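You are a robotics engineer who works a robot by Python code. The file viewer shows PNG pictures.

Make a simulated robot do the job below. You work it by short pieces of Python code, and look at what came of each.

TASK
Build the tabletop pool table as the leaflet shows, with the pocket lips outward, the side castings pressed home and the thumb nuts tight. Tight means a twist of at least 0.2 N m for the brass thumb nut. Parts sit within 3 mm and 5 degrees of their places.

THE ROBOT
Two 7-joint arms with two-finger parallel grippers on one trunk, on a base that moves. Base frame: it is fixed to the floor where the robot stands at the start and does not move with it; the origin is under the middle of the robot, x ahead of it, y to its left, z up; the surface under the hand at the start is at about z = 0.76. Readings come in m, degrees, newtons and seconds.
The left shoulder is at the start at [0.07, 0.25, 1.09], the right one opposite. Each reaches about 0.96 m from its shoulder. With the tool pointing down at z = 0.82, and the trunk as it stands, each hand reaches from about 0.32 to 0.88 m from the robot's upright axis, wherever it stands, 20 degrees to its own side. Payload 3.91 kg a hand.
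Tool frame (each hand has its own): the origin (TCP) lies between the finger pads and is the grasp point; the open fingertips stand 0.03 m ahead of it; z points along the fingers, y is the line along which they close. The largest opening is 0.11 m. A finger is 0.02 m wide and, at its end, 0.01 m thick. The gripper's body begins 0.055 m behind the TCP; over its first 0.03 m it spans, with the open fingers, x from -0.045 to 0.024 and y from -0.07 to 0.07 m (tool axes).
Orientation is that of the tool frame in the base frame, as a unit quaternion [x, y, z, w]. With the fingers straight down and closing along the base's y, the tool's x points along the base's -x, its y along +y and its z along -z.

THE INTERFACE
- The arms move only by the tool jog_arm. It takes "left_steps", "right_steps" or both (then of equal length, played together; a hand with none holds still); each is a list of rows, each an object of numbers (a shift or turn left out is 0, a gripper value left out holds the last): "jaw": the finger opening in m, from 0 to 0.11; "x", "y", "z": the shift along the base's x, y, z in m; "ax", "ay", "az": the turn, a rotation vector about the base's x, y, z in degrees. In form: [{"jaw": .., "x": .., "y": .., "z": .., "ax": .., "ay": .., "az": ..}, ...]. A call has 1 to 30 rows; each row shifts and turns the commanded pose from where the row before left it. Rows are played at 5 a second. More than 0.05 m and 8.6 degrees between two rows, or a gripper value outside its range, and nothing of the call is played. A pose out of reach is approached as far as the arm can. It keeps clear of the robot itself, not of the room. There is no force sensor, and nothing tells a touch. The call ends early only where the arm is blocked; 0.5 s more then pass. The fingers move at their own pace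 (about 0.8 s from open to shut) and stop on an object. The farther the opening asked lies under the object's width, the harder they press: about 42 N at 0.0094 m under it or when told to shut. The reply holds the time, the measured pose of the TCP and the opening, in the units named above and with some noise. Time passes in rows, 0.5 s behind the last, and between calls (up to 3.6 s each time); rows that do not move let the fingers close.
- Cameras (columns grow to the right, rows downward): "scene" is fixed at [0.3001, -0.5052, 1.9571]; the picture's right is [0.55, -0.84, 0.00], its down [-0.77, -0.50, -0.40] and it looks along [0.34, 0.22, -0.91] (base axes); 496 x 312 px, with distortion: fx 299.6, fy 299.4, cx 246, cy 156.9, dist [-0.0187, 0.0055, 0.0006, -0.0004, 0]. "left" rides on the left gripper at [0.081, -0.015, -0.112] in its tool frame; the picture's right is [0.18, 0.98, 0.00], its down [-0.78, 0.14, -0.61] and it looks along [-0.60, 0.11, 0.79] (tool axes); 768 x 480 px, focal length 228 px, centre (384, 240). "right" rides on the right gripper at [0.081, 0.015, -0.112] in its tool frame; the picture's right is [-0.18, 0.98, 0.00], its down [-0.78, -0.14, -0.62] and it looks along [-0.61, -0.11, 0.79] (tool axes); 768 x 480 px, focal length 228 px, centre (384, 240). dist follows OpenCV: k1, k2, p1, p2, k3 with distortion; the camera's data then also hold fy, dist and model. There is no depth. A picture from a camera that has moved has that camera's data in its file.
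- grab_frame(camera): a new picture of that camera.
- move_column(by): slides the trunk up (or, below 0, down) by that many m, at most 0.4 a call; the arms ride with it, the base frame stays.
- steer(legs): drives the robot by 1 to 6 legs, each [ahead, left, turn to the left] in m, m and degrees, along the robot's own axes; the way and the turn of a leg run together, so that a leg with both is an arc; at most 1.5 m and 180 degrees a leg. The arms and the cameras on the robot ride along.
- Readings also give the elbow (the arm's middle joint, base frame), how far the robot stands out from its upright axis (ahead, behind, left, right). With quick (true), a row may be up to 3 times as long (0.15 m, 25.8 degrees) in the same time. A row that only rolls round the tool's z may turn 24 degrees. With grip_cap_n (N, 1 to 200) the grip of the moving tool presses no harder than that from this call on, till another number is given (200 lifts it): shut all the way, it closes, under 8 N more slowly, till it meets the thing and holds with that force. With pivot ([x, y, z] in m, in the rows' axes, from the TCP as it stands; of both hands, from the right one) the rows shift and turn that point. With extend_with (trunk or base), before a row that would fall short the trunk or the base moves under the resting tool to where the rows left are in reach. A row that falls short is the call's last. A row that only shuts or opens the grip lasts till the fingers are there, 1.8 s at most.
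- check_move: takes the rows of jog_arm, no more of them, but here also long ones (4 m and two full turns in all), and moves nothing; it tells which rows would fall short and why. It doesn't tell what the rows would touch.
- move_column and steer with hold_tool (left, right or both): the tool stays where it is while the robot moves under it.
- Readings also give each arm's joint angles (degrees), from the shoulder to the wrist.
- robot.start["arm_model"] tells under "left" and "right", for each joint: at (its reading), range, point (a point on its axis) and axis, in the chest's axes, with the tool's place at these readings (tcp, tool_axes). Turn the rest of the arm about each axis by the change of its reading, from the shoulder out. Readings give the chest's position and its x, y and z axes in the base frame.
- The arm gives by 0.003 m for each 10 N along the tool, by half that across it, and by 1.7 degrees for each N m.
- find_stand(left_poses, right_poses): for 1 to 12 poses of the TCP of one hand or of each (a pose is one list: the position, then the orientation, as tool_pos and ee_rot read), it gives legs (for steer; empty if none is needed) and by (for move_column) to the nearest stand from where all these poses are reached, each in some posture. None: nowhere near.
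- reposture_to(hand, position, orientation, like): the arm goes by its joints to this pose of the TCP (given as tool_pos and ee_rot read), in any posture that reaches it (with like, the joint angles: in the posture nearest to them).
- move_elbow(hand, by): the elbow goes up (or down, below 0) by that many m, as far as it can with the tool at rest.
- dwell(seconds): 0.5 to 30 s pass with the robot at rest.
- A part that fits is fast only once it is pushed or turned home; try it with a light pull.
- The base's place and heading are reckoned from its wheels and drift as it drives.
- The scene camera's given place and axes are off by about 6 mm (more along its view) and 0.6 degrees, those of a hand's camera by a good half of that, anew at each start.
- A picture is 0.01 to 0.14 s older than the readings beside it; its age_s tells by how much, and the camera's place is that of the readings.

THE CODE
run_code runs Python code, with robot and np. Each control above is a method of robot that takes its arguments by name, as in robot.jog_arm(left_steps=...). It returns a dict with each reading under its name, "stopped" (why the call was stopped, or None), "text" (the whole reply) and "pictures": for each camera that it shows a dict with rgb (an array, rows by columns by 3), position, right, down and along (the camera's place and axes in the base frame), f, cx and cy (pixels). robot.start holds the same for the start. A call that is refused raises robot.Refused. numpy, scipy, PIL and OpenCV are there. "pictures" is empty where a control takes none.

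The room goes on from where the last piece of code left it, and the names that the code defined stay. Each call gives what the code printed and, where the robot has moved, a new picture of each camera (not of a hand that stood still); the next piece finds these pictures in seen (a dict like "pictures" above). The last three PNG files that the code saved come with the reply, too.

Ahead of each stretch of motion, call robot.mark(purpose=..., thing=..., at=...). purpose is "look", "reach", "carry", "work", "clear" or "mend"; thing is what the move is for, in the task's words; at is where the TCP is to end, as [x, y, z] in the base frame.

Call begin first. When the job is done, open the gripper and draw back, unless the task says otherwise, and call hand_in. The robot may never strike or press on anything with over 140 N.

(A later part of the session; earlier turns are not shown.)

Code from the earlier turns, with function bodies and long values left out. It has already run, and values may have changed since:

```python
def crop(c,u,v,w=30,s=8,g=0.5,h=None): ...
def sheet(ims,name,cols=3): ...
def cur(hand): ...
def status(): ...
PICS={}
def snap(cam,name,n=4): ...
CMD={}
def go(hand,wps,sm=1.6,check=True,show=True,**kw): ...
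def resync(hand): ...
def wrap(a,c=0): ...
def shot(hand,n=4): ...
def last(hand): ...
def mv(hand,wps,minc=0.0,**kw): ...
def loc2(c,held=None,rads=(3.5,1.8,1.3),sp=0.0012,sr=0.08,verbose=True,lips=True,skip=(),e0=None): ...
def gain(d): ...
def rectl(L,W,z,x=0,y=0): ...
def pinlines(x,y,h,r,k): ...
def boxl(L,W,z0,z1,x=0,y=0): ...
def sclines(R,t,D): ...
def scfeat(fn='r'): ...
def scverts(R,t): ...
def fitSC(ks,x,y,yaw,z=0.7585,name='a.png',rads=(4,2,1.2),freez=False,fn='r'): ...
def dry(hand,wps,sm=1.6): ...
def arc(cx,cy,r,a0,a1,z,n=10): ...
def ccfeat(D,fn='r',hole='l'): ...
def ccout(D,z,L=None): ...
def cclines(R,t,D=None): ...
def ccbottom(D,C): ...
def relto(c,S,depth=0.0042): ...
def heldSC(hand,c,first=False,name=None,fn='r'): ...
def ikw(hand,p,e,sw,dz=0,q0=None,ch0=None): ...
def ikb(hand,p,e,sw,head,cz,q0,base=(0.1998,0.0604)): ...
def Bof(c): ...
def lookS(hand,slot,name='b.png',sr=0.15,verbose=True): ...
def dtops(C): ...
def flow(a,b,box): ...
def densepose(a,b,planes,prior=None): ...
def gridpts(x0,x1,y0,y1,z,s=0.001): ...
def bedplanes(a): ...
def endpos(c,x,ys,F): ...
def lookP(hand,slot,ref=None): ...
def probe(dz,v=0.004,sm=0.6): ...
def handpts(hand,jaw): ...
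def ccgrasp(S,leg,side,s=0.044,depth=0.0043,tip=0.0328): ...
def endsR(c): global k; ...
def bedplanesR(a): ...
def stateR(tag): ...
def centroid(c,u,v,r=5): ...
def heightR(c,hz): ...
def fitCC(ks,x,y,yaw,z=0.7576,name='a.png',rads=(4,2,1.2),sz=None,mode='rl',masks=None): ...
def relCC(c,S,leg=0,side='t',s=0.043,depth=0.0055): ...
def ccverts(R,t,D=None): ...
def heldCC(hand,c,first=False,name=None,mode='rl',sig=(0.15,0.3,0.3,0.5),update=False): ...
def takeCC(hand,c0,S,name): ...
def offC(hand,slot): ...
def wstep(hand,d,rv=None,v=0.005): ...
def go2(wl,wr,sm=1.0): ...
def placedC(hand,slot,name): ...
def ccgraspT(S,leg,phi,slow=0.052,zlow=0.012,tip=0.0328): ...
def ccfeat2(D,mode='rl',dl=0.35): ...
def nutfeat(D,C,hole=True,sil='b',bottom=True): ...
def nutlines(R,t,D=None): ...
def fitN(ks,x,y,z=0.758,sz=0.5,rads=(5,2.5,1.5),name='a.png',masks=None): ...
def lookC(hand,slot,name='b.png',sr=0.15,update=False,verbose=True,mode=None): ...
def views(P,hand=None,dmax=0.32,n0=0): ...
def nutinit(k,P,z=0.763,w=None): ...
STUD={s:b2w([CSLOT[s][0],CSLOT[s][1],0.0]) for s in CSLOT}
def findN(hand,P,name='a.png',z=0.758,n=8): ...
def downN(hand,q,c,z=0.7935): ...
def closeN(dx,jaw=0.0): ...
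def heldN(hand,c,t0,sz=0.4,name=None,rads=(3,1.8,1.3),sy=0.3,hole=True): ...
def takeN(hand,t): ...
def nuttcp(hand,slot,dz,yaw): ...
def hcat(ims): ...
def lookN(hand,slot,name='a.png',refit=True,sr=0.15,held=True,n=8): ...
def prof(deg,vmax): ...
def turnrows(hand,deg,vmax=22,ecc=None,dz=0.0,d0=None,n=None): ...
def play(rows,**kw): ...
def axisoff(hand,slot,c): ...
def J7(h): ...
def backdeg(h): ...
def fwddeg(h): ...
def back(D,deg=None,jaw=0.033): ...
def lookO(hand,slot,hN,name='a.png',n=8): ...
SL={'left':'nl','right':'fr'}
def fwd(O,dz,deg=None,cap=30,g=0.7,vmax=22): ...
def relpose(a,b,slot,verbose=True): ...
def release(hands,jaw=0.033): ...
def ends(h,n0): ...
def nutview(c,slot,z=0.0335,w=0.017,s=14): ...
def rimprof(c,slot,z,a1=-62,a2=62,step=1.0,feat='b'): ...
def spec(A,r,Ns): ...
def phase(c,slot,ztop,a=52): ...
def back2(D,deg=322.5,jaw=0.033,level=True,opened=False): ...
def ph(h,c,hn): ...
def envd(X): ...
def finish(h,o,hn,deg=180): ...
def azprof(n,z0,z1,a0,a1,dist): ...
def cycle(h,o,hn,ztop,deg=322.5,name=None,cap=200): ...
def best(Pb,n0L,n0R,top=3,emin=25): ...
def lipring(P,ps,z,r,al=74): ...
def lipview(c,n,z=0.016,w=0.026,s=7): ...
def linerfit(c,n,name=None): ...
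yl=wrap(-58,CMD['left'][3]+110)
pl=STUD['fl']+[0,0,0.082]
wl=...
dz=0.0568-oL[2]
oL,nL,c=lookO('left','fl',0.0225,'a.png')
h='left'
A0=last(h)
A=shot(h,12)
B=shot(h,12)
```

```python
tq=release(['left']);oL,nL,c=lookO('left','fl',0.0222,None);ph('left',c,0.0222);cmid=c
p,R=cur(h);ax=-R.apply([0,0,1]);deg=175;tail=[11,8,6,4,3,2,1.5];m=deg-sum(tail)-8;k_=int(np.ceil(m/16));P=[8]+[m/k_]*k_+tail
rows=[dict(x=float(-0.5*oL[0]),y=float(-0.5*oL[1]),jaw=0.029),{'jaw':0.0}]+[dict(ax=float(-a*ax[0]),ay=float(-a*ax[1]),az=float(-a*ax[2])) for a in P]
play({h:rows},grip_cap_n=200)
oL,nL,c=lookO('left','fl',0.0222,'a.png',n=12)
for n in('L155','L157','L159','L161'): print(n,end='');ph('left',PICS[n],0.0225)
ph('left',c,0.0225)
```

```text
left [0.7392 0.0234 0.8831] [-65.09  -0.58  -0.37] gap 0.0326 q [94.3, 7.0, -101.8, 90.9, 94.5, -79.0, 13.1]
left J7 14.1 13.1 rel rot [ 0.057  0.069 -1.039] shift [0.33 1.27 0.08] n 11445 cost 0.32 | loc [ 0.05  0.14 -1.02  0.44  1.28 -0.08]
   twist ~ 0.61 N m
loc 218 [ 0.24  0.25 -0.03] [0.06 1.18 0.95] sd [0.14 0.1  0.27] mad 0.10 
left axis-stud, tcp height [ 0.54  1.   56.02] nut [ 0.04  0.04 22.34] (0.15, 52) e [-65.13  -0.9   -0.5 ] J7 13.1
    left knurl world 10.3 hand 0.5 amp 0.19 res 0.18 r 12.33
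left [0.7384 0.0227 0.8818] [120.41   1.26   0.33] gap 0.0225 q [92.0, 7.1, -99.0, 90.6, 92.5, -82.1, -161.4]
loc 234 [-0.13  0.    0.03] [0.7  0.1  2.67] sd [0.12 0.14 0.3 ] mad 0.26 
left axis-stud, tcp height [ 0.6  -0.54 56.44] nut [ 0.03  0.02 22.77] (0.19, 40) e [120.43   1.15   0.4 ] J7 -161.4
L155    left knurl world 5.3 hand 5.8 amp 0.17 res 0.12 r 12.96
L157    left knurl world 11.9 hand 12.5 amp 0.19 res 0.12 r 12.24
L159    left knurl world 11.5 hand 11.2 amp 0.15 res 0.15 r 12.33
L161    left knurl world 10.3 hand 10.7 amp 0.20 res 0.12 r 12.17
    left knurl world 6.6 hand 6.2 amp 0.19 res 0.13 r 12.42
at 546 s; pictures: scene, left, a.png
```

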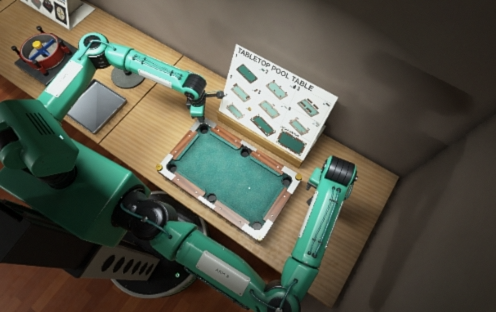

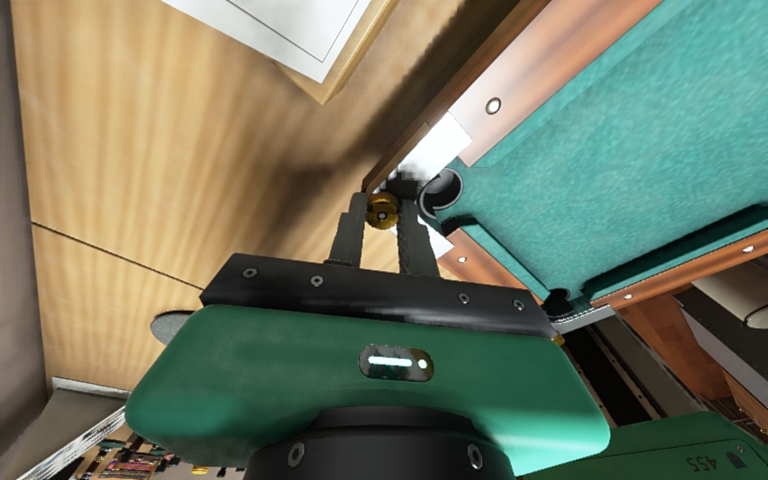

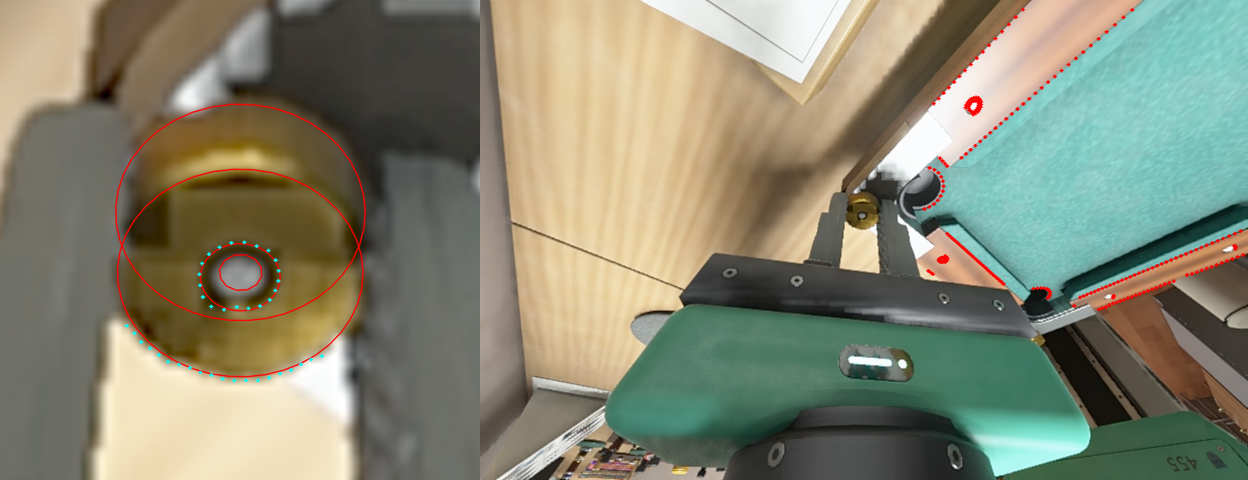

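```python
robot.mark(purpose='clear',thing='far-left brass thumb nut',at=[0.70,0.30,1.01])
tq=release(['left']);oL,nL,c=lookO('left','fl',0.0225,None)
resync('left');print(CMD['left']);yl=CMD['left'][3]+70
wl=[dict(d=[0,0,0.03],v=0.015),dict(p=[0.725,0.14,0.97],e=[yl-40,0,0],jaw=0.06),dict(p=[0.69,0.30,1.01],e=[yl,0,0],jaw=0.075)]
mv('left',wl,minc=-0.002)
s=snap('scene','Sfin3',12);c=shot('right',8);loc2(c,sr=0.15,verbose=2);sheet([crop(s,228,178,85,6,0.8,h=75)],'a.png',1);status()
```

```text
left [0.7376 0.0232 0.8828] [119.74   0.75   0.3 ] gap 0.0336 q [92.0, 7.4, -99.0, 91.1, 92.2, -81.8, -161.7]
left J7 -161.4 -161.7 rel rot [-0.36  -0.243 -0.558] shift [-1.4   0.17  0.11] n 13596 cost 0.33 | loc [-0.41 -0.26 -0.56 -1.39  0.27  0.06]
   twist ~ 0.33 N m
loc 233 [-0.1   0.02  0.14] [ 0.12 -0.15  1.77] sd [0.12 0.14 0.3 ] mad 0.23 
left axis-stud, tcp height [-0.64 -0.49 56.54] nut [ 0.04  0.04 22.78] (0.24, 46) e [119.88   0.67   0.37] J7 -161.7
[   0.7376    0.0232    0.8828 -240.26      0.75      0.3       0.033 ]
clear: {'tip-stud': (11.0, 0), 'tip-cast': (0.7, 0), 'tip-nut': (3.0, 0), 'finger-stud': (17.0, 0), 'finger-nut': (12.5, 0)} of 14
left [0.69   0.2984 1.0104] [-170.13    0.03    0.34] gap 0.075 | meas-cmd mm [ 0.  -1.6  0.4] deg [-0.34 -0.03  0.13] | elb [0.4981, 0.6193, 1.1945] q [105.6, 48.1, -96.4, 115.6, 101.7, -89.9, -108.0] t 550.0
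loc 264 [-0.1  -0.02  0.11] [ 0.81  1.78 -0.26] sd [0.49 0.19 0.58] mad 0.15 {'cloth': (27, 0.22), 'spot': (12, 0.29), 'fr': (92, 0.15), 'fl': (50, 0.13), 'r': (83, 0.09)}
left [0.69   0.2984 1.0104] [-170.13    0.03    0.34] gap 0.075 q [105.6, 48.1, -96.4, 115.6, 101.7, -89.9, -108.0] elb [0.4981, 0.6193, 1.1945]
right [ 0.6604 -0.5472  1.0187] [-0.11 -0.34  0.57] gap 0.0753 q [98.7, 96.2, -84.7, 100.6, 92.2, -104.0, 9.5] elb [0.3024, -0.5858, 1.1211]
t 550.0 chest [0.2022, 0.0576, 1.1216] base [0.2012, 0.0613, 4.8] out [0.614, 0.29, 0.605, 0.709]
at 550 s; pictures: scene, left, a.png
```

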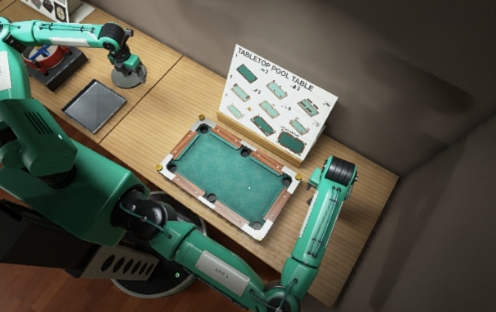

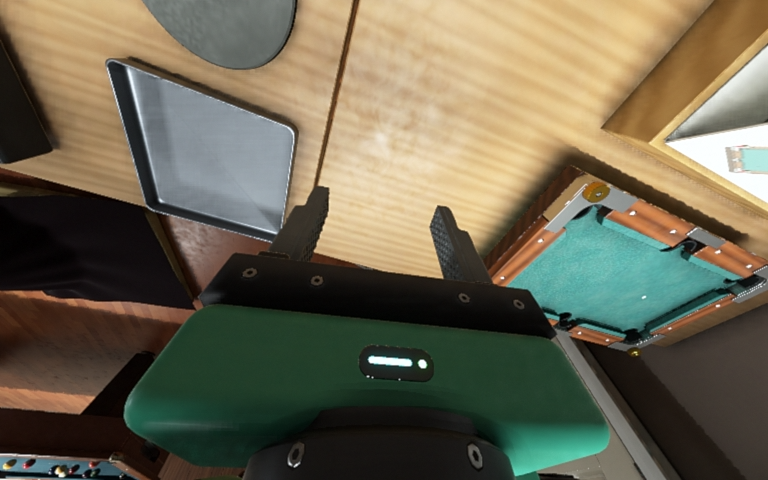

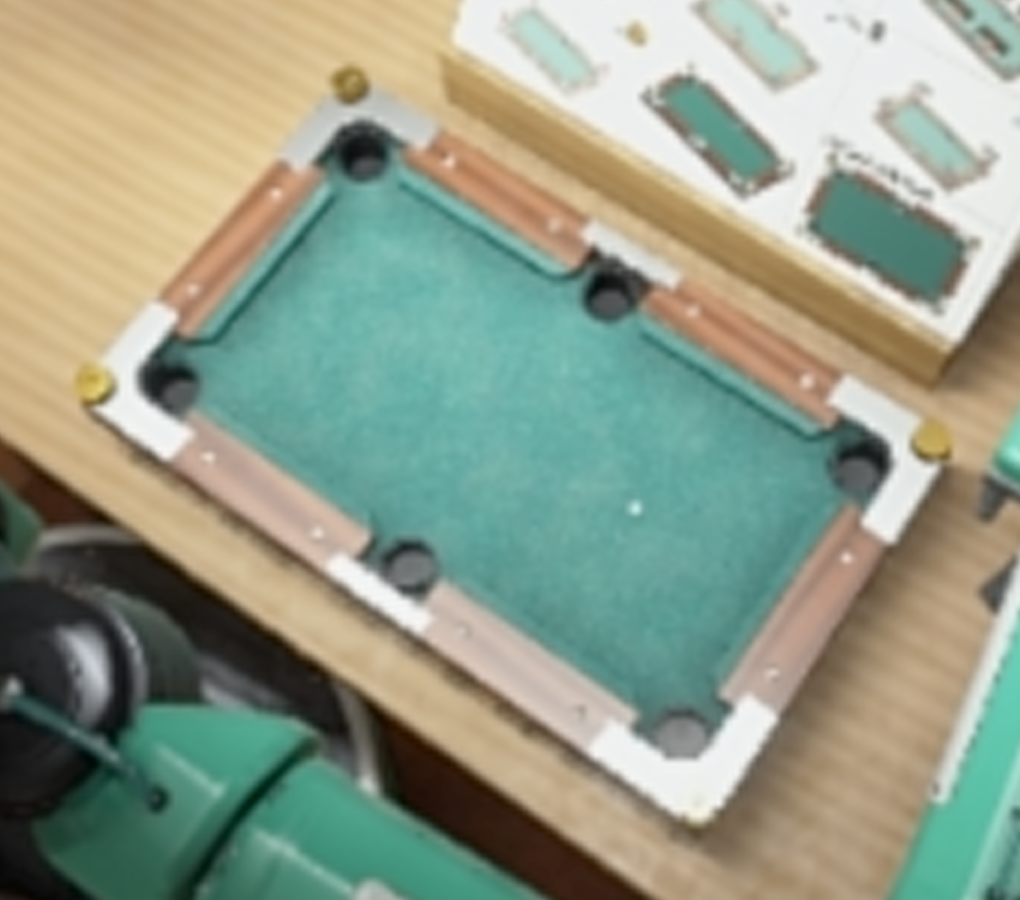

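Request:
hand_in()

```text
Handed in.
```

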